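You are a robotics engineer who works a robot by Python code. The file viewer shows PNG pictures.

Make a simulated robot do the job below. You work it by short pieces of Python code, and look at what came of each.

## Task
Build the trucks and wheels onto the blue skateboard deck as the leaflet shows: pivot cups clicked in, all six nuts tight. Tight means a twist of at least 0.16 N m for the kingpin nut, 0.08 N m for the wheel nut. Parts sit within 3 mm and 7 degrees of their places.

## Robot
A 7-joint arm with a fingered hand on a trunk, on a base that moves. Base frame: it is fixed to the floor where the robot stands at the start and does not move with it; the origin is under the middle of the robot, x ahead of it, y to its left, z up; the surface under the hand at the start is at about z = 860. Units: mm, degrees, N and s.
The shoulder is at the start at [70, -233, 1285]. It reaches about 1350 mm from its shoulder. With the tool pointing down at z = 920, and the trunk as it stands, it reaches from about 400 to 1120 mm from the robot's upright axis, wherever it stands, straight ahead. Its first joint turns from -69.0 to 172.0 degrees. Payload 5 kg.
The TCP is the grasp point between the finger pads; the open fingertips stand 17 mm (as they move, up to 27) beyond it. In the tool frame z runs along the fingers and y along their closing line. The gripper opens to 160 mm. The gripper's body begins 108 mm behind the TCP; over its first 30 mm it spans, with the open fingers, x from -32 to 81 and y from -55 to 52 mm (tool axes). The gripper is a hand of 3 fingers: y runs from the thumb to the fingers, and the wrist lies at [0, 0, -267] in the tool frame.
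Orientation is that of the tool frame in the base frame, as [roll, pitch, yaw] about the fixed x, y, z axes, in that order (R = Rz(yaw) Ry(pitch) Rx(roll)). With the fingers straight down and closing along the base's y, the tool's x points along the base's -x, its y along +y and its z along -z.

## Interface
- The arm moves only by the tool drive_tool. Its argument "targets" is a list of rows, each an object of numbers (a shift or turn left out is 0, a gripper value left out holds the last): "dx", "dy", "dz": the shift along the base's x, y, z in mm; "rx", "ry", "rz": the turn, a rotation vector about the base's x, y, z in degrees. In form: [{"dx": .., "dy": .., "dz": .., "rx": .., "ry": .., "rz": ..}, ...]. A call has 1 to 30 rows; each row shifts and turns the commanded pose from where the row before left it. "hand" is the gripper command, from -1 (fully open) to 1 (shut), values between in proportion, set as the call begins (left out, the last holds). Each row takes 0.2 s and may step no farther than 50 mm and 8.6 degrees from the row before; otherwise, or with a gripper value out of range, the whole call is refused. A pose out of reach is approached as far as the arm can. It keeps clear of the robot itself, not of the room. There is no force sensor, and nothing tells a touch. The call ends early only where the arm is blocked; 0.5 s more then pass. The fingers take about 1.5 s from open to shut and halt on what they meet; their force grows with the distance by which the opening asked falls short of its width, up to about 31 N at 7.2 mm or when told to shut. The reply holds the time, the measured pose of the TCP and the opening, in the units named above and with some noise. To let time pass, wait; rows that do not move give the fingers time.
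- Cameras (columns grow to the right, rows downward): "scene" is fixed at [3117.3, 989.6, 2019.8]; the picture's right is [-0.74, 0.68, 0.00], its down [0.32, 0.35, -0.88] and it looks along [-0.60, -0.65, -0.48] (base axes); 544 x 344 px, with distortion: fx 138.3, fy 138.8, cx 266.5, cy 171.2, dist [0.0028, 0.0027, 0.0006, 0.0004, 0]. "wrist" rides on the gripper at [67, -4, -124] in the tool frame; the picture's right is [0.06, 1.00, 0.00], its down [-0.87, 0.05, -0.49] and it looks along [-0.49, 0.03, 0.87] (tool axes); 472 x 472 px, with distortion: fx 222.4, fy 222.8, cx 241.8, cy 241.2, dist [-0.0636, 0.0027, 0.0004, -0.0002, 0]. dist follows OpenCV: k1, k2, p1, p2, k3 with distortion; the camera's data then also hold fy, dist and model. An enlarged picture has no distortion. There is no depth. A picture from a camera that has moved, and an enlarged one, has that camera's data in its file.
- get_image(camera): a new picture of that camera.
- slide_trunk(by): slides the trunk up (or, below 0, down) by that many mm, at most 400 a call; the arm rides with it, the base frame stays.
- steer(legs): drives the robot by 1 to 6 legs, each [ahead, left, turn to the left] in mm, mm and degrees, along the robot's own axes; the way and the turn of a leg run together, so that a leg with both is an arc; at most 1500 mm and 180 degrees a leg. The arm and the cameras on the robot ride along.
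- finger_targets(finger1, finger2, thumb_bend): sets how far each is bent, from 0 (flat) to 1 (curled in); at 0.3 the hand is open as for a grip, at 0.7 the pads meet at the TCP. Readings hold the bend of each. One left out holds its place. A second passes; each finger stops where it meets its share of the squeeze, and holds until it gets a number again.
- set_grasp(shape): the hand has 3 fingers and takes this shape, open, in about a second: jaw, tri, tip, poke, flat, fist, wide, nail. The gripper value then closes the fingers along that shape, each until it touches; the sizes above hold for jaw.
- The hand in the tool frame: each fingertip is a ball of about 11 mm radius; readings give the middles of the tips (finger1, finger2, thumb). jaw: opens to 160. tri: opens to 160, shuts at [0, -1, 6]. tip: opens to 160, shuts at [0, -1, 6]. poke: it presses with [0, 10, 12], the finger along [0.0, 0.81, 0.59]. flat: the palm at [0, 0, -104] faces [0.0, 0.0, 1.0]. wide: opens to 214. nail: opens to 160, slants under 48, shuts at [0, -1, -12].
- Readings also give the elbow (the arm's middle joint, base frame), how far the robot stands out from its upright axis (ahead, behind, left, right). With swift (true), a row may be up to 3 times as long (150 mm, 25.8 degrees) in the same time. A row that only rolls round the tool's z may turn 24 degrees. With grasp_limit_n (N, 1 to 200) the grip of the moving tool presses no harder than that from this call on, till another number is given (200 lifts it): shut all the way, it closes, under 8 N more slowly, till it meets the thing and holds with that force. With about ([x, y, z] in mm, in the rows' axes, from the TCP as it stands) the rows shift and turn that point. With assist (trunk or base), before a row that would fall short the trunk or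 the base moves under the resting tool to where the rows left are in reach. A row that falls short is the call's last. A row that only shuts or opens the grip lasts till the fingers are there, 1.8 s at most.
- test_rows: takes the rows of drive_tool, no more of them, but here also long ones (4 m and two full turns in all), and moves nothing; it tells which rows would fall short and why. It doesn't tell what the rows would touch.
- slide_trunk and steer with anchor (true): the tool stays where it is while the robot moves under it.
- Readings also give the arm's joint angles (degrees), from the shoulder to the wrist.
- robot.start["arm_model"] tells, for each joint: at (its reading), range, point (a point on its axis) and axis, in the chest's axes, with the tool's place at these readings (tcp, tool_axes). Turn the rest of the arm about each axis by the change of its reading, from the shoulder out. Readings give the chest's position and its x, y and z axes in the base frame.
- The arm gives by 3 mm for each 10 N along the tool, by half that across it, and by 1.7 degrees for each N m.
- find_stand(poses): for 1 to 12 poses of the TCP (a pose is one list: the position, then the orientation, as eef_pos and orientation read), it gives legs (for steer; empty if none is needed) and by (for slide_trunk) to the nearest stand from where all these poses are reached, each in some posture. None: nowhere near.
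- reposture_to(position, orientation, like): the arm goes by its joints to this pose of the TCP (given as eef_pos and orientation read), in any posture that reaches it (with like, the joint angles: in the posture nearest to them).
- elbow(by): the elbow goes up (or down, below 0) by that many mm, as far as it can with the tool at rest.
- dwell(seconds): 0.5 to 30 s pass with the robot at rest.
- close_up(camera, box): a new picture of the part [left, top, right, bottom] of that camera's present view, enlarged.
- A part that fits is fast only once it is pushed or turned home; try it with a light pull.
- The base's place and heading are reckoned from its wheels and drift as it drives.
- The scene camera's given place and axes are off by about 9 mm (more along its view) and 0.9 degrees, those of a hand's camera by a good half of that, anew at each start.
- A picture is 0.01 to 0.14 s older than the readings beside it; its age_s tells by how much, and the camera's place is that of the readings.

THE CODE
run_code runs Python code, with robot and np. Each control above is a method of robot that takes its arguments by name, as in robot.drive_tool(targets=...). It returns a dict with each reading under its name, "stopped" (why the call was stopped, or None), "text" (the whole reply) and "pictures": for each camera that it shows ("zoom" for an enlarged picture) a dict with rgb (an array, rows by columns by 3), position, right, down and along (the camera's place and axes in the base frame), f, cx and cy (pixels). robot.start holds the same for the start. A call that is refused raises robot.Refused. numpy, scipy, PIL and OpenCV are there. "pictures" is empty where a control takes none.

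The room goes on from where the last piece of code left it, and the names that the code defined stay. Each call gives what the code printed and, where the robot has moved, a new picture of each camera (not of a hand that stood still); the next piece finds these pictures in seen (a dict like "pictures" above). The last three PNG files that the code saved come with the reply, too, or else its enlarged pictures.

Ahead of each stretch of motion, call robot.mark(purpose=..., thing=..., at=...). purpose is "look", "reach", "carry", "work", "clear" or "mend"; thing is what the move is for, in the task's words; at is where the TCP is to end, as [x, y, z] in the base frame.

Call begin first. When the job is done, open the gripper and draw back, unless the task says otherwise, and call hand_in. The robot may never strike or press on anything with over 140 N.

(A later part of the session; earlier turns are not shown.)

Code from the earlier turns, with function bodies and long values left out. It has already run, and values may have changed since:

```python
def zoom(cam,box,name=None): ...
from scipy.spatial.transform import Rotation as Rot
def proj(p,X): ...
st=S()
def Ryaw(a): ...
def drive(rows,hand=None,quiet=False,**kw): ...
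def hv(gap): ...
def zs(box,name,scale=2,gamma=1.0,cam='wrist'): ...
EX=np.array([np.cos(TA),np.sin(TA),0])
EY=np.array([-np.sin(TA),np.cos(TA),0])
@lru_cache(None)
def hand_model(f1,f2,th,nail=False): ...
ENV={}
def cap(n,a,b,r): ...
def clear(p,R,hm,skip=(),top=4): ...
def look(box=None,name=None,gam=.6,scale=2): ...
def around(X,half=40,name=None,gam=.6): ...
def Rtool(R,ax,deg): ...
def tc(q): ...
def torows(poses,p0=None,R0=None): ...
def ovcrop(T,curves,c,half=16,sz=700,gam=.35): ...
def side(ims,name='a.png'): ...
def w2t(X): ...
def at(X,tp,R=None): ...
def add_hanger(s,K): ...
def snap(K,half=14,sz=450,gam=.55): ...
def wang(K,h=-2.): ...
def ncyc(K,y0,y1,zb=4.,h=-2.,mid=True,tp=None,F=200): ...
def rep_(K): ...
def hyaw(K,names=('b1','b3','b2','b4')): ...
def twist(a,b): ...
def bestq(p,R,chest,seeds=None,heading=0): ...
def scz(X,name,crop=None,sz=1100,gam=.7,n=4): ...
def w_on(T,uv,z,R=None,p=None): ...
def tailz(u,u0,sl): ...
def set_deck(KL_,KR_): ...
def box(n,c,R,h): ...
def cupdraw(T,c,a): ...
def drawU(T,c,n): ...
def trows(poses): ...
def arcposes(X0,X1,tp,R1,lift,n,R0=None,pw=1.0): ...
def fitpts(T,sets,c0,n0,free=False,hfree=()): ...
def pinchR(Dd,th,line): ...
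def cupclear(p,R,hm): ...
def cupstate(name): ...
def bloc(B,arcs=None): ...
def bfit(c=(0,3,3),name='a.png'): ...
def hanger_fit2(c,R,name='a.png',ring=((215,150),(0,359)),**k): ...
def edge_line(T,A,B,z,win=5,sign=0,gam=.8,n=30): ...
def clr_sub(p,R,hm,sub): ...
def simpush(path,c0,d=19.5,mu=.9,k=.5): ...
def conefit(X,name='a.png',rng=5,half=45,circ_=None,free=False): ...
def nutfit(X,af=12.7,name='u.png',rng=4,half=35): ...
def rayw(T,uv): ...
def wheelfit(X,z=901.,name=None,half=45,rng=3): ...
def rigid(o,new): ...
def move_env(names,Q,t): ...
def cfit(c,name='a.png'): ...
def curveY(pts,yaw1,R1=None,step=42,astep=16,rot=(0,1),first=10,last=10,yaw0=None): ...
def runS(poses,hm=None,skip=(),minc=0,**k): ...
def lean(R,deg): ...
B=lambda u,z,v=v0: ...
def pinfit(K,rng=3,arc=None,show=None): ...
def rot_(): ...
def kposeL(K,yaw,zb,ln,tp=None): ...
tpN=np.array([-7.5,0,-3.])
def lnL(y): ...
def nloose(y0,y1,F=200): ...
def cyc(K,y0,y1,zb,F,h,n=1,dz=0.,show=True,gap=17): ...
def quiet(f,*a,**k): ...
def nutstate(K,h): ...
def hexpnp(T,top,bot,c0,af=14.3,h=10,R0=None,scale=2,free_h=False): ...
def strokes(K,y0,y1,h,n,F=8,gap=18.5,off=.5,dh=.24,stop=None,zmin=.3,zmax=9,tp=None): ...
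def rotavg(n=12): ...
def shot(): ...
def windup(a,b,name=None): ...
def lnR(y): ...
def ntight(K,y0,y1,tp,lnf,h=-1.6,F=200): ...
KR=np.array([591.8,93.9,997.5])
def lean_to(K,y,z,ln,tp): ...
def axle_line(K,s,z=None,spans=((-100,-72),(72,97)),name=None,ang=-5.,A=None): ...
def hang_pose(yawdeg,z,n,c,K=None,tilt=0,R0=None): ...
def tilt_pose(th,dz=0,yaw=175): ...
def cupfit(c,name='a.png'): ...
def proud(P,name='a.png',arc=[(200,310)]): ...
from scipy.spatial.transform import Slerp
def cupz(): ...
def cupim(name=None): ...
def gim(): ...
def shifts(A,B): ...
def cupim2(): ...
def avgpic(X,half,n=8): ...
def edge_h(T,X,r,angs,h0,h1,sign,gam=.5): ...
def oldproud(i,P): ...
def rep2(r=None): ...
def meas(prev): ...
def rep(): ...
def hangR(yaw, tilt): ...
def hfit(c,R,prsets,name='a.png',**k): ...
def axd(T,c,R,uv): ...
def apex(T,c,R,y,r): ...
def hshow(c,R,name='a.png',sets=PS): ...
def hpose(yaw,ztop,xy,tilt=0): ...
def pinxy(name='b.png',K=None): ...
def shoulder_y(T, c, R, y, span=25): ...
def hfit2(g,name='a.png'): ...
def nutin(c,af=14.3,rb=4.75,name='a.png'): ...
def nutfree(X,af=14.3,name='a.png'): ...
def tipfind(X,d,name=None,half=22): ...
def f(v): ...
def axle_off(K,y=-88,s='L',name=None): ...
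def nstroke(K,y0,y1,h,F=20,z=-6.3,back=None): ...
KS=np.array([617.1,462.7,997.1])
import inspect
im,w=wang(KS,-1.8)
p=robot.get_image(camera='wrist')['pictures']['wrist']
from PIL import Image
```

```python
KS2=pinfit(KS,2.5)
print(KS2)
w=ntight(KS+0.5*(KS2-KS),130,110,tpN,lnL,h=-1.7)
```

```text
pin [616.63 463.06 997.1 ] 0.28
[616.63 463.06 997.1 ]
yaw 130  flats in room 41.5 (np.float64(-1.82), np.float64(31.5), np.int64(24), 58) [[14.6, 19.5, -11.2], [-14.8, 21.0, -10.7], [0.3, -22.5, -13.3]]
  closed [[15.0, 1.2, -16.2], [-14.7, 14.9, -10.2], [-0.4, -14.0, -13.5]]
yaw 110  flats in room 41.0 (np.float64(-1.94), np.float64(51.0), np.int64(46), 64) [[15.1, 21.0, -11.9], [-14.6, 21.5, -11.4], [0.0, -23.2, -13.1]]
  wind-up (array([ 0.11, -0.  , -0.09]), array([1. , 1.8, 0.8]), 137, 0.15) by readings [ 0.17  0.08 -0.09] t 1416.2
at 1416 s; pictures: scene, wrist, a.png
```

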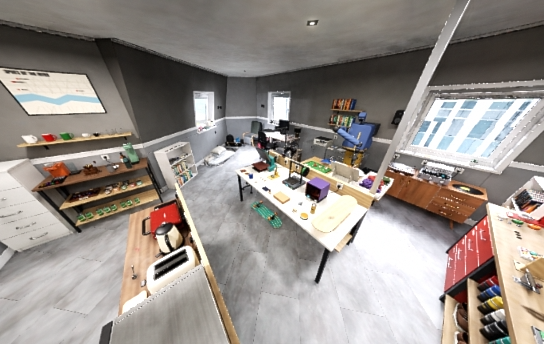

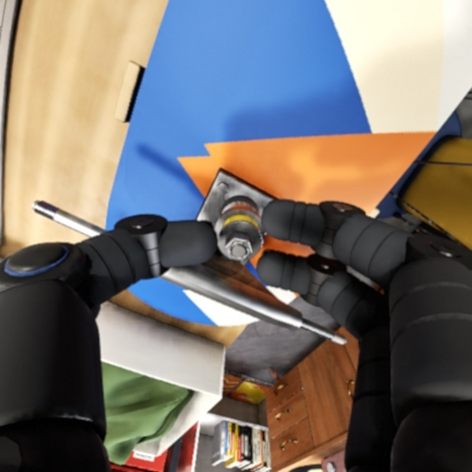

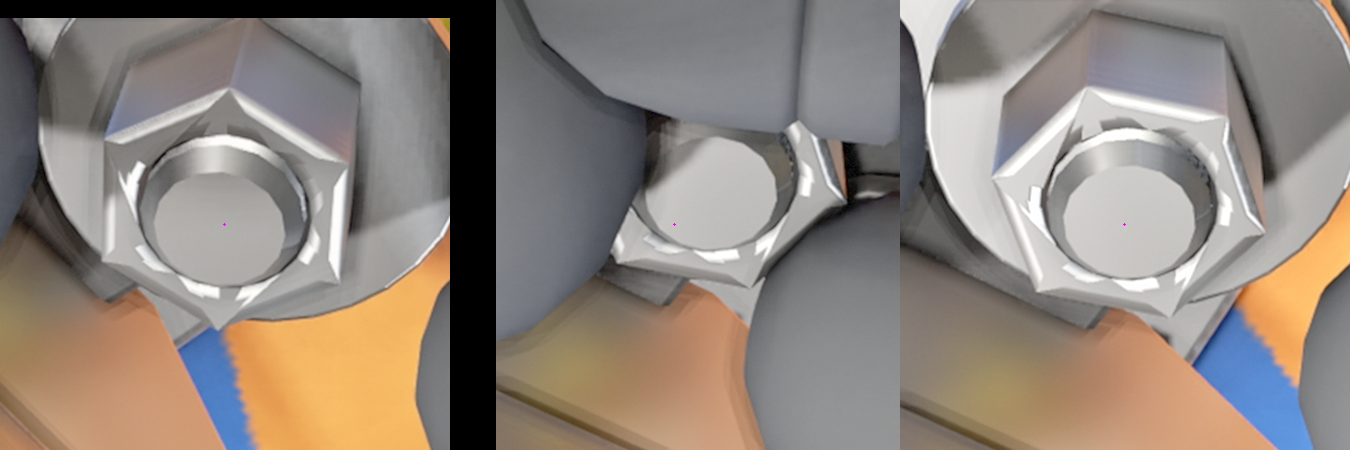

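```python
print(len(st.log))
for i,(p_,R_,r) in enumerate(st.log):
    if np.linalg.norm(p_[:2]-np.array(KR[:2]))<25 and 975<p_[2]<1010:
        last=i
idx=[i for i,(p_,R_,r) in enumerate(st.log) if np.linalg.norm(p_[:2]-np.array(KR[:2]))<25 and 975<p_[2]<1010]
def yw(R_): 
    x=R_.apply([1,0,0]);return np.degrees(np.arctan2(-x[1],-x[0]))%360
for i in idx[-40:]:
    p_,R_,r=st.log[i];Rm=Rot.from_euler('xyz',r['orientation'],degrees=True)
    print(i,r['clock'],r['shape'],'yaw %.0f'%yw(R_),'nut in tool',np.round(R_.inv().apply(np.array(KR)-p_),1),'rot',np.round((Rm*R_.inv()).as_rotvec(degrees=True),2),'dp',np.round(np.array(r['eef_pos'])-p_,1),r['fingertips'])
```

```text
715
436 923.5 jaw yaw 114 nut in tool [ 8.1 -1.1  7.7] rot [0.05 0.13 0.  ] dp [ 1.1  0.4 -0.5] [[14.9, 20.5, 6.7], [-14.9, 19.3, 5.6], [0.1, -21.2, 4.3]]
437 925.5 jaw yaw 11 nut in tool [ 7.  -0.3  7. ] rot [ 0.1   0.53 -0.5 ] dp [ 0.8 -2.6  0.7] [[15.7, 13.8, 7.1], [-15.0, 5.3, 4.3], [0.1, -12.7, 5.4]]
438 928.1 jaw yaw 114 nut in tool [ 7.4 -1.1  7.7] rot [-0.2   0.46  0.  ] dp [ 1.9 -1.3 -1.4] [[14.7, 18.9, 6.1], [-15.0, 19.0, 6.4], [0.0, -21.1, 5.1]]
439 930.3 jaw yaw 11 nut in tool [ 6.8 -0.7  6.8] rot [ 0.24  0.35 -0.4 ] dp [ 0.6 -1.2 -1.3] [[15.0, 13.1, 6.7], [-15.0, 4.0, 3.7], [0.5, -13.5, 3.9]]
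440 932.6 jaw yaw 114 nut in tool [ 7.8 -1.2  7.5] rot [-0.17  0.14  0.2 ] dp [ 1.9  1.  -1.1] [[15.3, 19.6, 6.3], [-14.6, 18.6, 5.4], [0.2, -20.7, 5.0]]
441 934.6 jaw yaw 11 nut in tool [ 6.7 -0.5  6.6] rot [ 0.32  0.47 -0.3 ] dp [ 0.8 -0.5 -0.1] [[15.6, 13.7, 6.3], [-15.0, 2.9, 3.6], [-0.5, -14.1, 3.8]]
442 936.9 jaw yaw 114 nut in tool [ 7.6 -1.3  7.3] rot [-0.3   0.19 -0.  ] dp [ 2.2 -0.9 -0.7] [[14.8, 19.2, 5.8], [-14.8, 18.7, 6.5], [0.5, -20.6, 4.9]]
443 939.0 jaw yaw 11 nut in tool [ 6.8 -0.5  6.5] rot [ 0.24  0.35 -0.4 ] dp [ 1.4 -1.   0.5] [[14.8, 13.1, 5.9], [-14.7, 2.9, 3.4], [0.3, -13.5, 3.9]]
444 941.5 jaw yaw 114 nut in tool [ 7.6 -1.1  7.2] rot [-0.29  0.42 -0.  ] dp [ 2.1 -0.8 -0.9] [[15.4, 19.0, 6.6], [-15.5, 18.8, 6.4], [0.7, -21.0, 5.2]]
445 943.7 jaw yaw 11 nut in tool [ 6.5 -0.7  6.1] rot [ 0.3   0.57 -0.4 ] dp [-0.4 -1.9  0.5] [[14.9, 12.0, 7.6], [-15.4, 4.1, 3.4], [-0.4, -15.3, 4.6]]
446 946.3 jaw yaw 114 nut in tool [ 8.  -1.5  7. ] rot [-0.29  0.42 -0.1 ] dp [ 1.  -0.7 -0.9] [[14.8, 19.0, 5.9], [-15.1, 18.8, 6.3], [0.5, -20.9, 5.2]]
447 948.5 jaw yaw 11 nut in tool [ 7.1 -0.5  6.1] rot [ 0.04  0.31 -0.5 ] dp [ 1.2 -0.8  0.9] [[15.4, 14.0, 6.5], [-15.6, 5.8, 4.2], [-0.4, -15.4, 4.3]]
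448 950.8 jaw yaw 114 nut in tool [ 7.6 -0.9  7. ] rot [-0.39  0.38 -0.3 ] dp [ 1.8 -0.1  0.3] [[15.3, 19.4, 5.5], [-14.5, 19.2, 6.1], [0.3, -20.3, 5.0]]
449 953.0 jaw yaw 11 nut in tool [ 7.  -0.6  6.1] rot [ 0.42  0.49 -0.4 ] dp [ 1.1 -1.   0.1] [[14.4, 11.9, 6.1], [-14.8, 5.5, 5.4], [0.3, -12.4, 4.1]]
450 955.5 jaw yaw 114 nut in tool [ 7.7 -1.   7. ] rot [-0.25  0.33 -0.2 ] dp [ 1.6 -1.6 -0.1] [[14.8, 18.7, 6.6], [-14.9, 18.2, 6.0], [0.6, -21.4, 5.2]]
451 957.8 jaw yaw 14 nut in tool [ 7.4 -0.8  5.8] rot [ 0.27  0.58 -0.4 ] dp [ 0.2  0.5 -0.1] [[14.8, 9.3, 6.8], [-15.2, 5.0, 3.2], [0.4, -11.1, 3.1]]
452 960.3 jaw yaw 112 nut in tool [ 7.8 -0.6  6.7] rot [-0.43  0.26 -0.  ] dp [ 1.6 -1.8  0.5] [[15.5, 19.8, 6.2], [-15.1, 18.8, 6.2], [-0.4, -21.5, 4.8]]
453 962.3 jaw yaw 14 nut in tool [ 7.4 -0.7  5.8] rot [ 0.41  0.41 -0.1 ] dp [ 1.  -1.3 -1. ] [[14.8, 14.1, 6.8], [-14.9, 4.0, 2.8], [0.7, -12.7, 3.9]]
454 964.9 jaw yaw 112 nut in tool [ 7.7 -0.5  6.7] rot [-0.24  0.33 -0.3 ] dp [ 0.5 -1.  -0.3] [[14.8, 18.2, 5.8], [-15.1, 18.6, 5.8], [-0.4, -20.3, 4.5]]
455 967.0 jaw yaw 14 nut in tool [ 7.6 -0.8  5.8] rot [ 0.15  0.24 -0.5 ] dp [-0.8 -0.9  0.7] [[14.8, 10.1, 5.6], [-14.7, 3.6, 4.5], [0.3, -7.9, 2.2]]
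456 969.3 jaw yaw 112 nut in tool [ 7.8 -0.4  6.7] rot [-0.28  0.43 -0.1 ] dp [ 2.2 -0.9 -1.4] [[14.8, 19.1, 5.9], [-15.3, 19.1, 6.0], [-0.2, -21.2, 5.7]]
457 971.2 jaw yaw 14 nut in tool [ 7.3 -0.9  5.8] rot [ 0.05  0.22 -0.5 ] dp [ 1.3 -0.7  0.6] [[15.4, 13.3, 5.8], [-14.9, 7.0, 5.3], [0.0, -12.5, 3.0]]
458 973.7 jaw yaw 112 nut in tool [ 7.9 -0.7  6.7] rot [-0.21  0.24 -0.  ] dp [ 0.8 -1.2 -2.4] [[14.9, 18.8, 6.0], [-14.4, 19.3, 6.5], [0.2, -21.4, 4.2]]
459 975.7 jaw yaw 14 nut in tool [ 7.5 -0.9  5.8] rot [ 0.27  0.17 -0.6 ] dp [ 1.2 -0.7  0.8] [[14.5, 8.9, 5.0], [-14.7, 5.5, 4.8], [-1.1, -8.2, 2.0]]
460 978.0 jaw yaw 112 nut in tool [ 7.9 -0.4  6.7] rot [-0.52  0.22 -0.2 ] dp [ 0.6 -0.4 -1.8] [[15.2, 19.7, 5.9], [-15.0, 19.2, 7.4], [0.1, -20.2, 5.4]]
463 984.5 nail yaw 80 nut in tool [ 7.9 -0.1 -9.3] rot [ 0.05  0.3  -0.1 ] dp [ 0.2 -0.8 -1.8] [[14.4, 21.5, -12.0], [-14.7, 20.9, -12.5], [0.3, -23.1, -14.0]]
464 987.4 nail yaw 26 nut in tool [ 7.5 -1.1 -9.2] rot [ 0.27  0.35 -0.1 ] dp [1.8 0.8 0.5] [[15.3, 14.2, -10.4], [-14.8, 1.5, -15.0], [0.4, -13.0, -12.7]]
465 989.0 nail yaw 26 nut in tool [ 7.5 -1.1 -9.2] rot [ 0.    0.22 -0.  ] dp [ 0.7 -0.7 -0.4] [[14.9, 21.0, -12.5], [-15.0, 21.1, -12.3], [0.3, -22.5, -13.4]]
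466 990.3 nail yaw 87 nut in tool [ 7.5  0.  -9.3] rot [-0.19  0.21 -0.  ] dp [ 0.7 -1.5  0.4] [[14.9, 21.0, -12.5], [-15.0, 21.1, -12.3], [0.2, -21.6, -13.5]]
467 993.4 nail yaw 26 nut in tool [ 7.5 -1.1 -9.2] rot [ 0.32  0.49 -0.3 ] dp [-0.8 -0.6  0.6] [[15.3, 14.3, -10.9], [-15.7, 0.7, -15.9], [-0.2, -14.0, -11.9]]
468 994.7 nail yaw 26 nut in tool [ 7.5 -1.1 -9.2] rot [ 0.18  0.31 -0.1 ] dp [ 0.8 -1.3 -1. ] [[14.4, 20.7, -12.3], [-15.1, 19.8, -11.9], [0.2, -23.1, -12.6]]
469 996.3 nail yaw 92 nut in tool [ 7.5 -0.  -9.3] rot [ 0.09  0.3  -0.5 ] dp [ 0.9  0.5 -0.3] [[14.4, 20.7, -12.3], [-14.9, 21.6, -11.7], [0.5, -21.7, -13.6]]
470 999.4 nail yaw 26 nut in tool [ 7.5 -1.1 -9.2] rot [ 0.45  0.22 -0.3 ] dp [-1.1 -1.   1.2] [[14.7, 14.9, -11.4], [-15.2, -1.3, -15.9], [-0.2, -13.8, -11.5]]
471 1000.7 nail yaw 26 nut in tool [ 7.5 -1.1 -9.2] rot [ 0.27  0.13 -0.3 ] dp [ 1.  -1.3  0.3] [[14.8, 20.9, -12.2], [-15.4, 20.2, -12.0], [0.2, -22.8, -13.0]]
472 1002.2 nail yaw 91 nut in tool [ 7.5 -0.  -9.3] rot [-0.11  0.4   0.1 ] dp [ 1.8  0.  -1. ] [[14.8, 20.9, -12.2], [-14.6, 21.3, -11.3], [0.0, -21.6, -13.5]]
473 1005.2 nail yaw 26 nut in tool [ 7.5 -1.1 -9.2] rot [ 0.19  0.53 -0.2 ] dp [ 1.2 -1.3  1.1] [[14.8, 14.7, -11.3], [-14.8, -1.2, -16.4], [0.1, -13.4, -11.8]]
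474 1006.8 nail yaw 26 nut in tool [ 7.5 -1.1 -9.2] rot [ 0.05  0.36 -0.3 ] dp [ 0.6 -0.1 -0.8] [[15.5, 20.7, -11.6], [-14.9, 20.0, -11.8], [-0.1, -23.9, -12.9]]
475 1008.2 nail yaw 93 nut in tool [ 7.5 -0.  -9.3] rot [0.07 0.5  0.  ] dp [ 1.5 -0.1 -1.4] [[15.5, 20.7, -11.6], [-14.8, 21.1, -11.8], [-0.1, -23.9, -12.9]]
476 1011.2 nail yaw 26 nut in tool [ 7.5 -1.1 -9.2] rot [ 0.09  0.49 -0.  ] dp [-0.3 -1.8  1.3] [[15.4, 14.4, -10.9], [-14.9, -1.4, -16.9], [0.2, -14.0, -12.2]]
477 1012.5 nail yaw 26 nut in tool [ 7.5 -1.1 -9.2] rot [-0.04  0.31 -0.2 ] dp [ 1.5 -1.7 -0.6] [[15.3, 21.8, -12.0], [-15.2, 20.0, -11.6], [0.2, -22.4, -12.6]]
at 1416 s; pictures: none, as the robot has not moved
```

```python
K3=np.array([616.8,462.9,997.1])
for k in ['hbodyL','hmidL','haxleL','hringL']: pass
A=add_hanger('L',K3);cap('hbodyL',A-30*EX,A+30*EX,8.9)
for j,u in enumerate((0.2,.45,.7)):
    c_=K3+EY*(14+u*18.9);c_[2]=970+u*22.6;cap('web%dL'%j,c_-EX*(12+u*22),c_+EX*(12+u*22),7)
hm3c=hand_model((10.5,-12.5),(10.5,-12.5),(15.3,-12.5),True);hm3o=hand_model((16.5,-12.),(16.5,-12.),(19,-12.5),True)
tp3=np.array([-.2,2.,-12.5])
def pose3(K,yaw,h,lx=0,ly=0):
    R_=Rtool(lean(Ryaw(yaw),lx) if lx else Ryaw(yaw),[0,1,0],ly);return (at(K+[0,0,h],tp3,R_),R_)
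sk=['kingL','stackL']
for yaw in list(range(-30,211,10)):
    o=[]
    for lx,ly in((0,0),(8,0),(-8,0),(0,8),(0,-8)):
        o.append(min(clear(*pose3(K3,yaw,1.,lx,ly),hm,sk,1)[0] for hm in(hm3c,hm3o)))
    print(yaw,o)
print('present',clear(st.p,st.R,hand_model((21,-11.5),(21,-11.5),(23,-13),True),sk,3))
```

```text
-30 [(-10.8, 'hbodyL', 'f12'), (-7.5, 'hbodyL', 'f12'), (-14.6, 'hbodyL', 'f12'), (-9.5, 'hbodyL', 'f21'), (-12.9, 'hbodyL', 'f12')]
-20 [(-10.6, 'hbodyL', 'f12'), (-7.0, 'hbodyL', 'f12'), (-14.4, 'hbodyL', 'f12'), (-10.2, 'hbodyL', 'f22'), (-12.7, 'hbodyL', 'f12')]
-10 [(-10.0, 'hbodyL', 'f12'), (-6.2, 'hbodyL', 'f12'), (-14.1, 'hbodyL', 'f12'), (-11.3, 'hbodyL', 'f22'), (-12.0, 'hbodyL', 'f12')]
0 [(-10.0, 'hbodyL', 'f22'), (-6.1, 'hbodyL', 'f22'), (-14.1, 'hbodyL', 'f22'), (-11.9, 'hbodyL', 'f22'), (-11.3, 'hbodyL', 'f12')]
10 [(-10.5, 'hbodyL', 'f22'), (-7.0, 'hbodyL', 'f22'), (-14.4, 'hbodyL', 'f22'), (-12.6, 'hbodyL', 'f22'), (-10.2, 'hbodyL', 'f12')]
20 [(-10.7, 'hbodyL', 'f22'), (-7.4, 'hbodyL', 'f22'), (-14.6, 'hbodyL', 'f22'), (-12.8, 'hbodyL', 'f22'), (-9.4, 'hbodyL', 'f11')]
30 [(-10.7, 'hbodyL', 'f22'), (-7.5, 'hbodyL', 'f22'), (-14.5, 'hbodyL', 'f22'), (-12.8, 'hbodyL', 'f22'), (-8.8, 'hbodyL', 'f22')]
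40 [(-10.4, 'hbodyL', 'f22'), (-7.3, 'hbodyL', 'f22'), (-14.1, 'hbodyL', 'f22'), (-12.5, 'hbodyL', 'f22'), (-8.4, 'hbodyL', 'f22')]
50 [(-9.6, 'hbodyL', 'f22'), (-6.6, 'hbodyL', 'f22'), (-13.6, 'hbodyL', 'f22'), (-11.6, 'hbodyL', 'f22'), (-7.6, 'hbodyL', 'f22')]
60 [(-8.0, 'hbodyL', 'f22'), (-5.3, 'hbodyL', 'f22'), (-13.1, 'hbodyL', 'f21'), (-10.0, 'hbodyL', 'f22'), (-6.0, 'hbodyL', 'f22')]
70 [(-5.4, 'hbodyL', 'f22'), (-3.5, 'hbodyL', 'f22'), (-9.4, 'hmidL', 'f21'), (-7.4, 'hbodyL', 'f21'), (-3.7, 'hbodyL', 'f22')]
80 [(-2.3, 'hbodyL', 'f22'), (-1.6, 'hbodyL', 'f22'), (-4.0, 'hmidL', 'f21'), (-3.2, 'hbodyL', 'f22'), (-1.5, 'hbodyL', 'f22')]
90 [(-0.2, 'hbodyL', 'f22'), (0.1, 'hbodyL', 'f22'), (-1.1, 'web2L', 'f22'), (-1.2, 'web2L', 'f22'), (0.6, 'hbodyL', 'f22')]
100 [(1.5, 'web2L', 'f22'), (1.5, 'hmidL', 'th1'), (0.7, 'web2L', 'f22'), (0.4, 'web2L', 'f22'), (2.4, 'hbodyL', 'f22')]
110 [(-1.1, 'hmidL', 'th1'), (-5.7, 'hmidL', 'th1'), (2.6, 'web2L', 'f22'), (-1.9, 'hmidL', 'th1'), (-0.4, 'hmidL', 'th1')]
120 [(-5.0, 'hmidL', 'th1'), (-11.1, 'hmidL', 'th1'), (0.1, 'hbodyL', 'th2'), (-5.4, 'hmidL', 'th1'), (-4.7, 'hmidL', 'th1')]
130 [(-7.4, 'hbodyL', 'th1'), (-13.5, 'hbodyL', 'th1'), (-2.7, 'hbodyL', 'th2'), (-7.7, 'hbodyL', 'th2'), (-7.3, 'hbodyL', 'th1')]
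140 [(-9.0, 'hbodyL', 'th2'), (-14.1, 'hbodyL', 'th2'), (-4.6, 'hbodyL', 'th2'), (-9.2, 'hbodyL', 'th2'), (-8.9, 'hbodyL', 'th2')]
150 [(-10.0, 'hbodyL', 'th2'), (-14.7, 'hbodyL', 'th2'), (-5.8, 'hbodyL', 'th2'), (-10.1, 'hbodyL', 'th2'), (-10.0, 'hbodyL', 'th2')]
160 [(-10.7, 'hbodyL', 'th2'), (-15.0, 'hbodyL', 'th2'), (-6.6, 'hbodyL', 'th2'), (-10.8, 'hbodyL', 'th2'), (-10.7, 'hbodyL', 'th2')]
170 [(-11.0, 'hbodyL', 'th2'), (-15.2, 'hbodyL', 'th2'), (-7.0, 'hbodyL', 'th2'), (-11.0, 'hbodyL', 'th2'), (-11.1, 'hbodyL', 'th2')]
180 [(-11.0, 'hbodyL', 'th2'), (-15.2, 'hbodyL', 'th2'), (-7.0, 'hbodyL', 'th2'), (-11.0, 'hbodyL', 'th2'), (-11.1, 'hbodyL', 'th2')]
190 [(-10.8, 'hbodyL', 'th2'), (-15.0, 'hbodyL', 'th2'), (-6.7, 'hbodyL', 'th2'), (-10.7, 'hbodyL', 'th2'), (-10.9, 'hbodyL', 'th2')]
200 [(-10.0, 'hbodyL', 'th2'), (-14.8, 'hbodyL', 'th2'), (-5.9, 'hbodyL', 'th2'), (-10.0, 'hbodyL', 'th2'), (-10.2, 'hbodyL', 'th2')]
210 [(-9.1, 'hbodyL', 'th2'), (-14.2, 'hbodyL', 'th2'), (-4.7, 'hbodyL', 'th2'), (-9.0, 'hbodyL', 'th2'), (-9.3, 'hbodyL', 'th2')]
present [(5.6, 'hmidL', 'th1'), (8.3, 'hbodyL', 'th2'), (9.6, 'haxleL', 'th1')]
at 1416 s; pictures: none, as the robot has not moved
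```

```python
def ln3(y): return -float(np.interp(y,[98,108,122],[0,3.5,7.5]))
P0=pose3(K3,121,1.2,ln3(121));print(clear(*P0,hm3o,sk,2))
robot.mark(purpose='work',thing='kingpin nut',at=list(map(float,P0[0])))
pm=((st.p+P0[0])/2+[0,0,1.],Slerp([0,1],Rot.concatenate([st.R,P0[1]]))(.5))
r=drive(torows([pm,P0])+[dict(dz=0)],hand=hv(14),quiet=True);look();print(r['fingertips'],st.m-st.p)
im,w=wang(K3,-1.8);q=around(K3,45);side([im,ovcrop(tc(q),[],w2t(K3),40,450,.6)])
```

```text
[(-0.5, 'hbodyL', 'th2'), (0.4, 'hmidL', 'th2')]
[[15.1, 17.0, -12.3], [-15.2, 16.5, -12.3], [-0.2, -18.4, -12.8]] [ 1.95 -1.41  2.03]
yaw 121  flats in room 41.2 (np.float64(-1.94), np.float64(40.2), np.int64(46), 68) [[15.1, 17.0, -12.3], [-15.2, 16.5, -12.3], [-0.2, -18.4, -12.8]]
at 1417 s; pictures: scene, wrist, a.png
```

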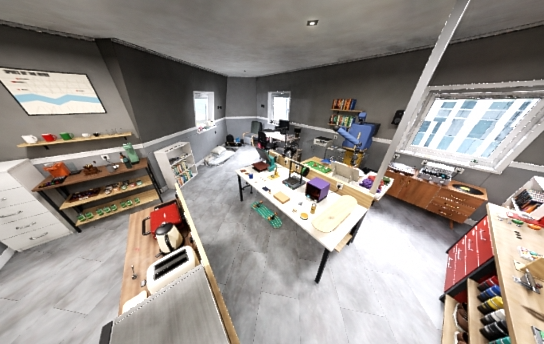

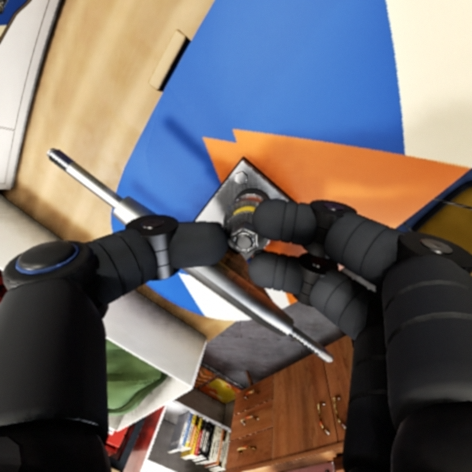

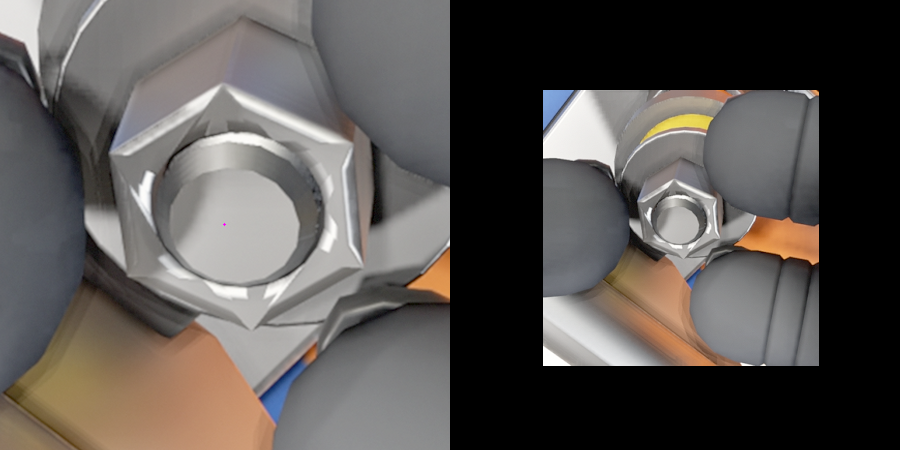

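```python
def tight3(K,y0,y1,h=1.2,lnf=None,ht=-1.9,gap=14):
    lnf=lnf or ln3;ys=np.linspace(y0,y1,int(np.ceil(abs(y1-y0)/5))+1)[1:]
    drive([dict(dz=0)]+torows([pose3(K,y,h,lnf(y)) for y in ys])+[dict(dz=0)],hand=1,grasp_limit_n=200,quiet=True);look();im0=snap(K,13)[0];a=shot();r0=rot_();print('  closed',st.last['fingertips'],np.round(st.m-st.p,1),r0)
    drive([dict(dz=0)],hand=hv(gap),quiet=True);look();im,w=wang(K,ht);b=shot();print('  wind-up',windup(a,b),'by readings',np.round(r0-rot_(),2),np.round(st.m-st.p,1),'t',st.last['clock'])
    side([im0,im]);return w
tight3(K3,121,106)
```

```text
closed [[14.6, -4.0, -17.8], [-15.2, -4.2, -17.1], [-0.5, -3.9, -16.1]] [ 6.2 -1.9  2.4] [ 0.12  0.17 -0.37]
yaw 106  flats in room 22.5 (np.float64(-0.13), np.float64(36.5), np.int64(14), 15) [[15.0, 17.2, -11.7], [-15.0, 16.6, -12.2], [-0.3, -19.2, -12.8]]
  wind-up (array([ 0.27, -0.14, -0.09]), array([ 0.7, -0.8,  2.1]), 156, 0.18) by readings [ 0.19 -0.15 -0.1 ] [ 3.3 -1.2  1.1] t 1423.6
at 1424 s; pictures: scene, wrist, a.png
```

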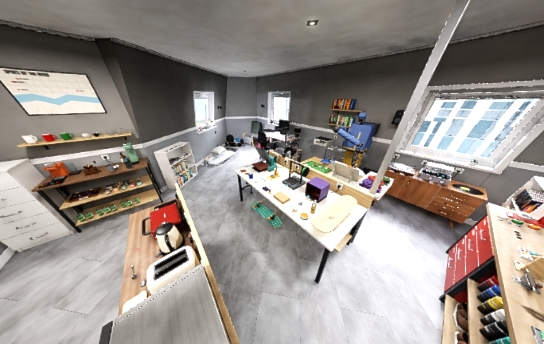

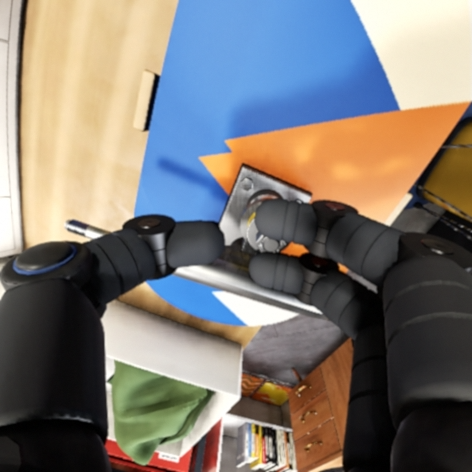

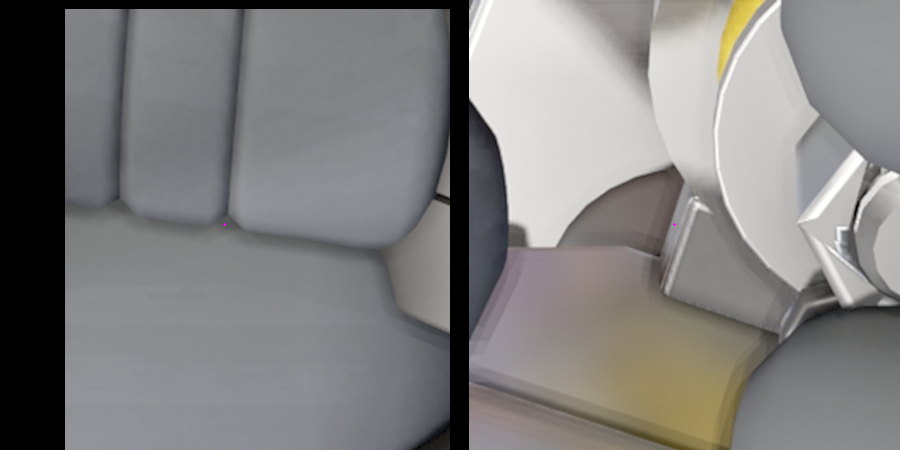

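```python
q=zs([130,130,350,350],'a.png',4,.6) if False else None
p=zoom('wrist',[150,140,340,330]);Image.fromarray((255*(p['rgb']/255.)**.6).astype(np.uint8)).resize((900,900)).save('a.png')
p=zoom('wrist',[0,0,472,472]);Image.fromarray((255*(p['rgb']/255.)**.8).astype(np.uint8)).resize((944,944)).save('b.png')
print(st.last['text'])
```

```text
clock: 1423.6
eef_pos: [623.4, 460.6, 985.5]
orientation: [-177.5, 0.0, -74.2]
finger_gap: 13.5
shape: nail
bend: [0.72, 0.72, 0.58]
fingertips: [[15.0, 17.2, -11.7], [-15.0, 16.6, -12.2], [-0.3, -19.2, -12.8]]
joint angles: [103.2, -1.8, -113.5, 102.3, -64.0, 5.2, -2.6]
elbow: [617.0, 73.4, 1527.1]
joints allow a turn about the tool's z of: [180.0, -180.0]
trunk travel left (down, up): [-806.0, 134.0]
robot x, y, heading: [-2.9, 251.2, 0.2]
stands out: [707.0, 280.0, 280.0, 310.0]
chest position: [5.9, 251.8, 1413.8]
chest axes: [[1.0, -0.0012, -0.0048], [0.0012, 1.0, 0.0008], [0.0048, -0.0008, 1.0]]
at 1424 s; pictures: a.png, b.png
```

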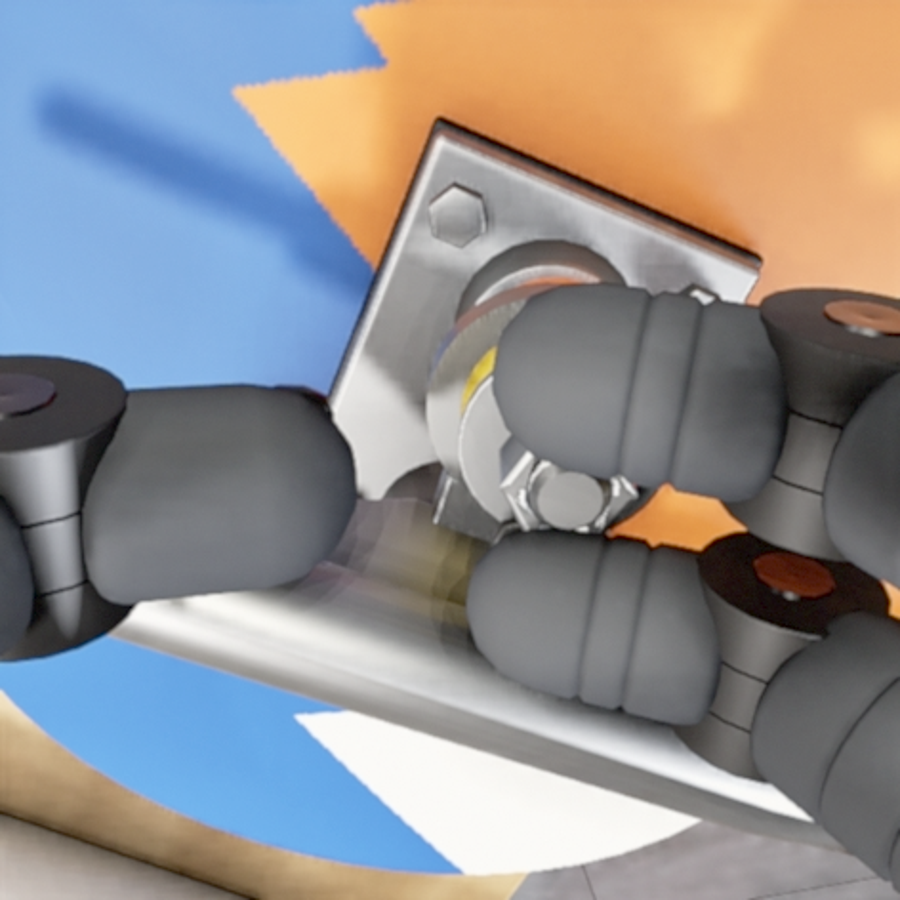

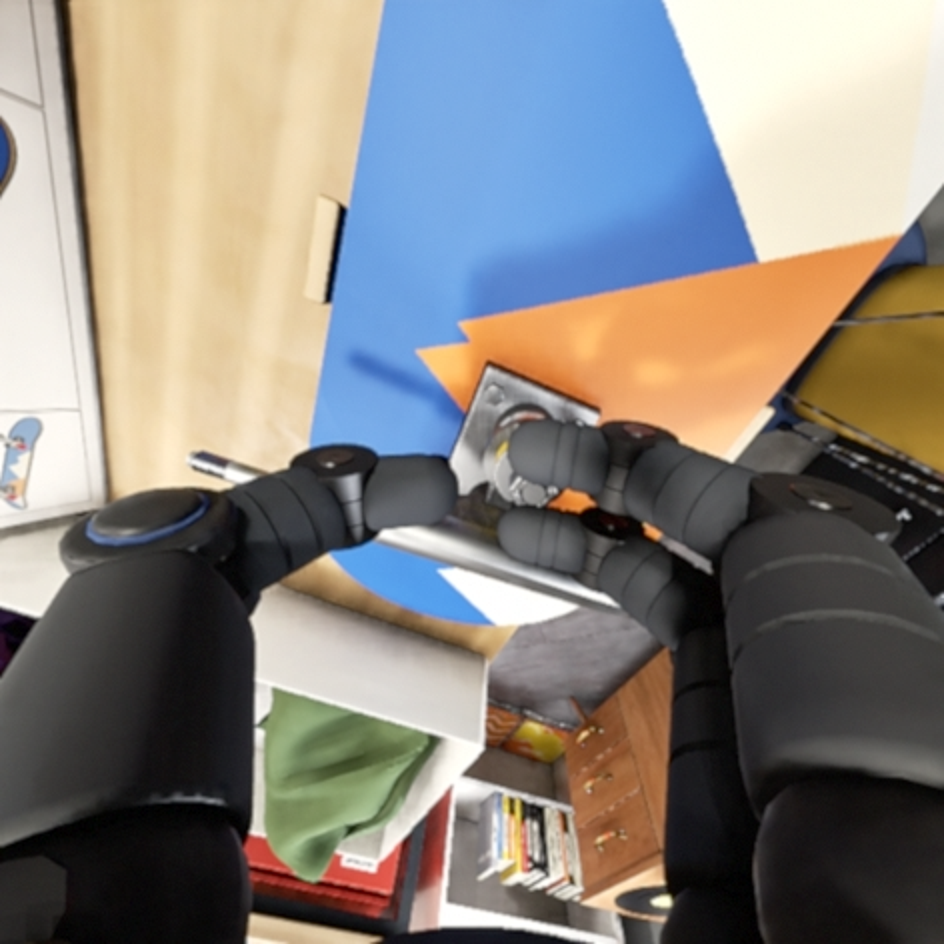

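```python
robot.mark(purpose='mend',thing='kingpin nut',at=list(map(float,st.p+[0,0,16])))
r=drive([dict(dz=5),dict(dz=6),dict(dz=5),dict(dz=0)],hand=hv(21),quiet=True);look();print(r['fingertips'],st.m-st.p)
p=zoom('wrist',[150,140,340,330]);Image.fromarray((255*(p['rgb']/255.)**.6).astype(np.uint8)).resize((900,900)).save('a.png')
T=tc(p);print(proj(T,w2t(K3)),p['rgb'].shape)
```

```text
[[14.1, 21.1, -11.8], [-15.2, 21.7, -12.1], [-0.5, -23.0, -12.6]] [ 3.16 -1.07 -0.32]
[233.3  224.64] (472, 472, 3)
at 1425 s; pictures: scene, wrist, a.png
```

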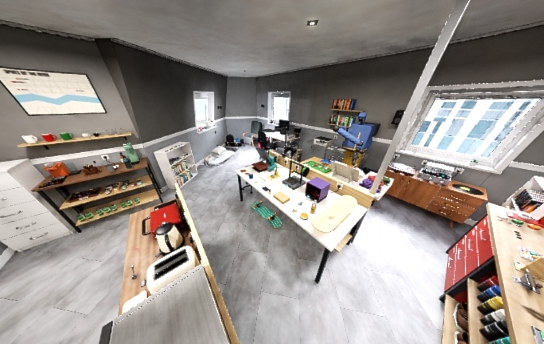

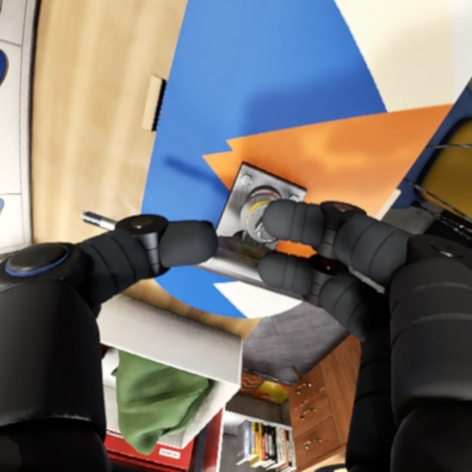

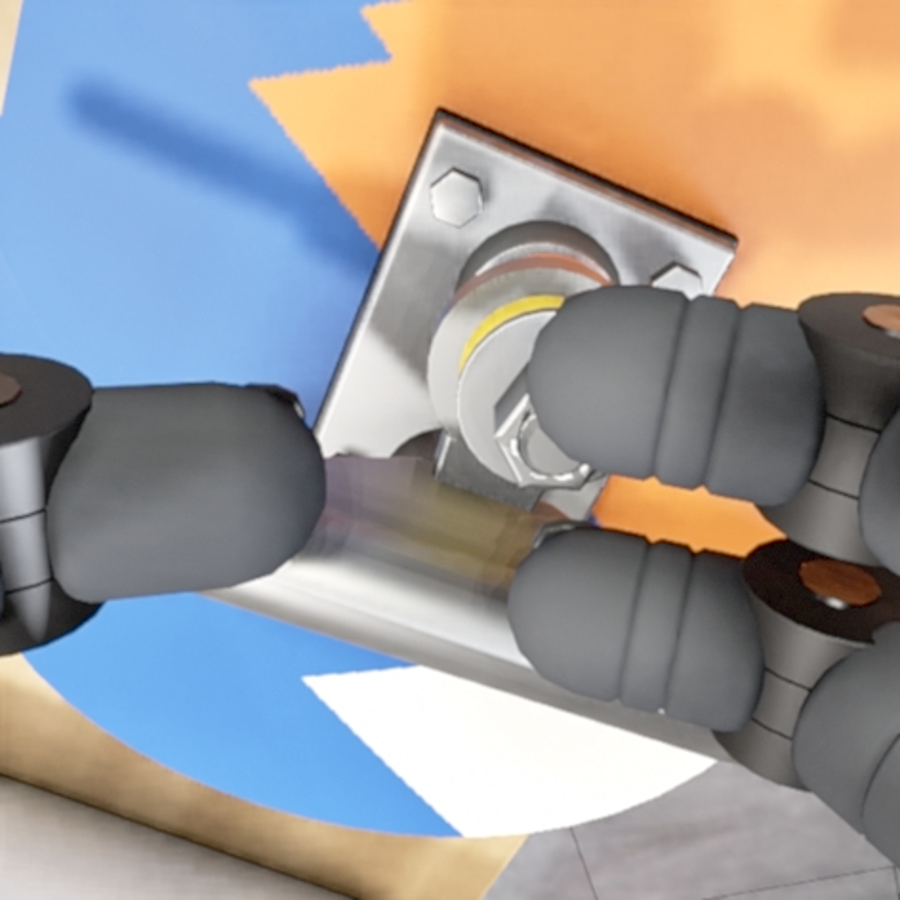

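```python
import os,glob
Kg=w_on(T,(555*472/900,437*472/900),997.1);print(Kg)
for k in ENV:
    if k.startswith(('peg','post','wheel','wnut','tool','easel','wall','floor','bench','brack','cradle','deck')): print(k,[np.round(x,1).tolist() if not isinstance(x,str) else x for x in ENV[k]])
print(sorted(os.listdir('.'))[:200])
print(robot.start['arm_model'])
```

```text
[602.95 458.81 997.1 ]
floor ['box', [907.4, -36.3, 834.2], [[1.0, 0.2, 0.0], [-0.2, 1.0, 0.0], [0.0, 0.0, 1.0]], [162.5, 232.0, 34.2]]
wallL ['box', [950.9, 189.3, 871.5], [[1.0, 0.2, 0.0], [-0.2, 1.0, 0.0], [0.0, 0.0, 1.0]], [162.5, 2.0, 11.5]]
wallR ['box', [863.2, -260.5, 871.5], [[1.0, 0.2, 0.0], [-0.2, 1.0, 0.0], [0.0, 0.0, 1.0]], [161.5, 2.0, 11.5]]
wallN ['box', [749.8, -5.9, 871.5], [[1.0, 0.2, 0.0], [-0.2, 1.0, 0.0], [0.0, 0.0, 1.0]], [2.0, 232.0, 11.5]]
wallF ['box', [1061.3, -64.9, 871.5], [[1.0, 0.2, 0.0], [-0.2, 1.0, 0.0], [0.0, 0.0, 1.0]], [2.0, 231.0, 11.5]]
bench ['box', [805.0, 280.9, 829.0], [[1.0, 0.1, 0.0], [-0.1, 1.0, 0.0], [0.0, 0.0, 1.0]], [322.5, 650.0, 32.8]]
easel ['box', [949.2, 442.5, 997.8], [[0.1, 0.5, 0.9], [1.0, -0.0, -0.1], [0.0, 0.9, -0.5]], [213.0, 155.3, 3.0]]
peg1 ['cyl', [864.3, -11.8], 8, 868.5, 878]
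peg2 ['cyl', [876.0, 42.3], 8, 868.5, 878]
peg3 ['cyl', [886.7, 96.3], 8, 868.5, 879]
peg4 ['cyl', [895.6, 152.6], 8, 867.8, 876.2]
wheelA ['cyl', [849.2, 20.6], 27, 868.5, 901]
wheelB ['cyl', [835.7, 119.6], 27, 868.5, 901]
wheelC ['cyl', [975.3, -200.5], 27, 867.8, 901]
wheelD ['cyl', [1007.8, -116.4], 27, 867.8, 901]
wnutA ['cyl', [774.4, -231.0], 7.4, 867.8, 876.5]
wnutB ['cyl', [866.9, 192.0], 7.3, 868.5, 876.5]
wnutC ['cyl', [903.0, 45.5], 7.3, 868.5, 877]
wnutD ['cyl', [907.2, 101.4], 7.3, 868.5, 877]
toolstem ['cap', [774.5, -122.2, 879.0], [857.4, -69.4, 879.0], 11]
toolbar ['cap', [896.6, -127.8, 879.0], [850.9, -44.6, 879.0], 11]
deck ['box', [607.7, 275.7, 930.0], [[1.0, 0.1, 0.0], [-0.1, 1.0, 0.0], [0.0, 0.0, 1.0]], [103.0, 267.6, 6.5]]
post1 ['cyl', [938.7, 65.4], 10, 867.8, 896]
peg4s ['cyl', [895.6, 152.6], 4, 867.8, 880]
post2 ['cyl', [1010.0, 51.9], 10, 867.8, 896]
brack ['box', [696.1, 131.8, 900.0], [[1.0, 0.1, 0.0], [-0.1, 1.0, 0.0], [0.0, 0.0, 1.0]], [7.0, 18.0, 39.0]]
cradle ['box', [666.3, 273.0, 866.0], [[1.0, 0.1, 0.0], [-0.1, 1.0, 0.0], [0.0, 0.0, 1.0]], [53.5, 195.0, 7.0]]
['.link', '.mark', '.new', '.shown', 'a.png', 'b.png', 'c.png', 'leaf_all.png', 'leaf_b.png', 'leaf_c.png', 'leaf_d.png', 'leaf_e.png', 'leaf_f.png', 'leaf_g.png', 'leaf_h.png', 'leaf_i.png', 'n.png', 'now.json', 'pics', 'plateL.png', 'plateR1.png', 'printed.txt', 't.png', 'tip0.png', 'tip1.png', 'tip2.png', 'trayv1.png', 'u.png', 'w.png']
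{'at': [121.62, 26.19, -99.43, 112.53, -83.7, 27.74, 85.51], 'range': [[-66.0, 170.0], [-23.0, 147.0], [-147.0, 147.0], [2.0, 144.0], [-84.0, 84.0], [-115.0, 115.0], [-172.0, 172.0]], 'point': [[64.3, -141.6, 1.2], [64.3, -229.5, 1.5], [192.7, -303.6, 81.5], [509.5, -443.2, 271.6], [597.5, -27.3, 246.8], [641.9, -31.1, 163.8], [642.3, -31.4, 108.8]], 'axis': [[0.0, -1.0, 0.0029], [0.528, -0.0024, -0.8492], [0.762, -0.44, 0.4751], [-0.4595, 0.1496, 0.8755], [0.8787, -0.0672, 0.4726], [0.0783, 0.9969, -0.0039], [0.0078, -0.0045, -1.0]], 'slides': [False, False, False, False, False, False, False], 'tcp': [644.0, -32.4, -103.0], 'tool_axes': [[-1.0, -0.0001, -0.0078], [-0.0001, 1.0, -0.0045], [0.0078, -0.0045, -1.0]]}
at 1425 s; pictures: none, as the robot has not moved
```

View leaf_all.png

```text
The path leaf_all.png is not an absolute path, it should start with `/`. Maybe you meant /leaf_all.png?
```

```python
print(os.getcwd())
for n in ['leaf_all','leaf_b','leaf_c','leaf_d','leaf_e','leaf_f','leaf_g','leaf_h','leaf_i','trayv1']: print(n,Image.open(n+'.png').size)
Image.open('leaf_all.png').save('a.png');Image.open('trayv1.png').save('b.png')
ims=[Image.open('leaf_%s.png'%c).convert('RGB').resize((450,450)) for c in 'bcdefghi']
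W=Image.new('RGB',(1800,900))
for i,im in enumerate(ims): W.paste(im,(450*(i%4),450*(i//4)))
W.save('c.png')
```

```text
/workdir/runs/start0
leaf_all (944, 944)
leaf_b (944, 944)
leaf_c (944, 944)
leaf_d (944, 944)
leaf_e (944, 944)
leaf_f (944, 944)
leaf_g (944, 944)
leaf_h (944, 944)
leaf_i (944, 944)
trayv1 (472, 472)
at 1425 s; pictures: a.png, b.png, c.png
```

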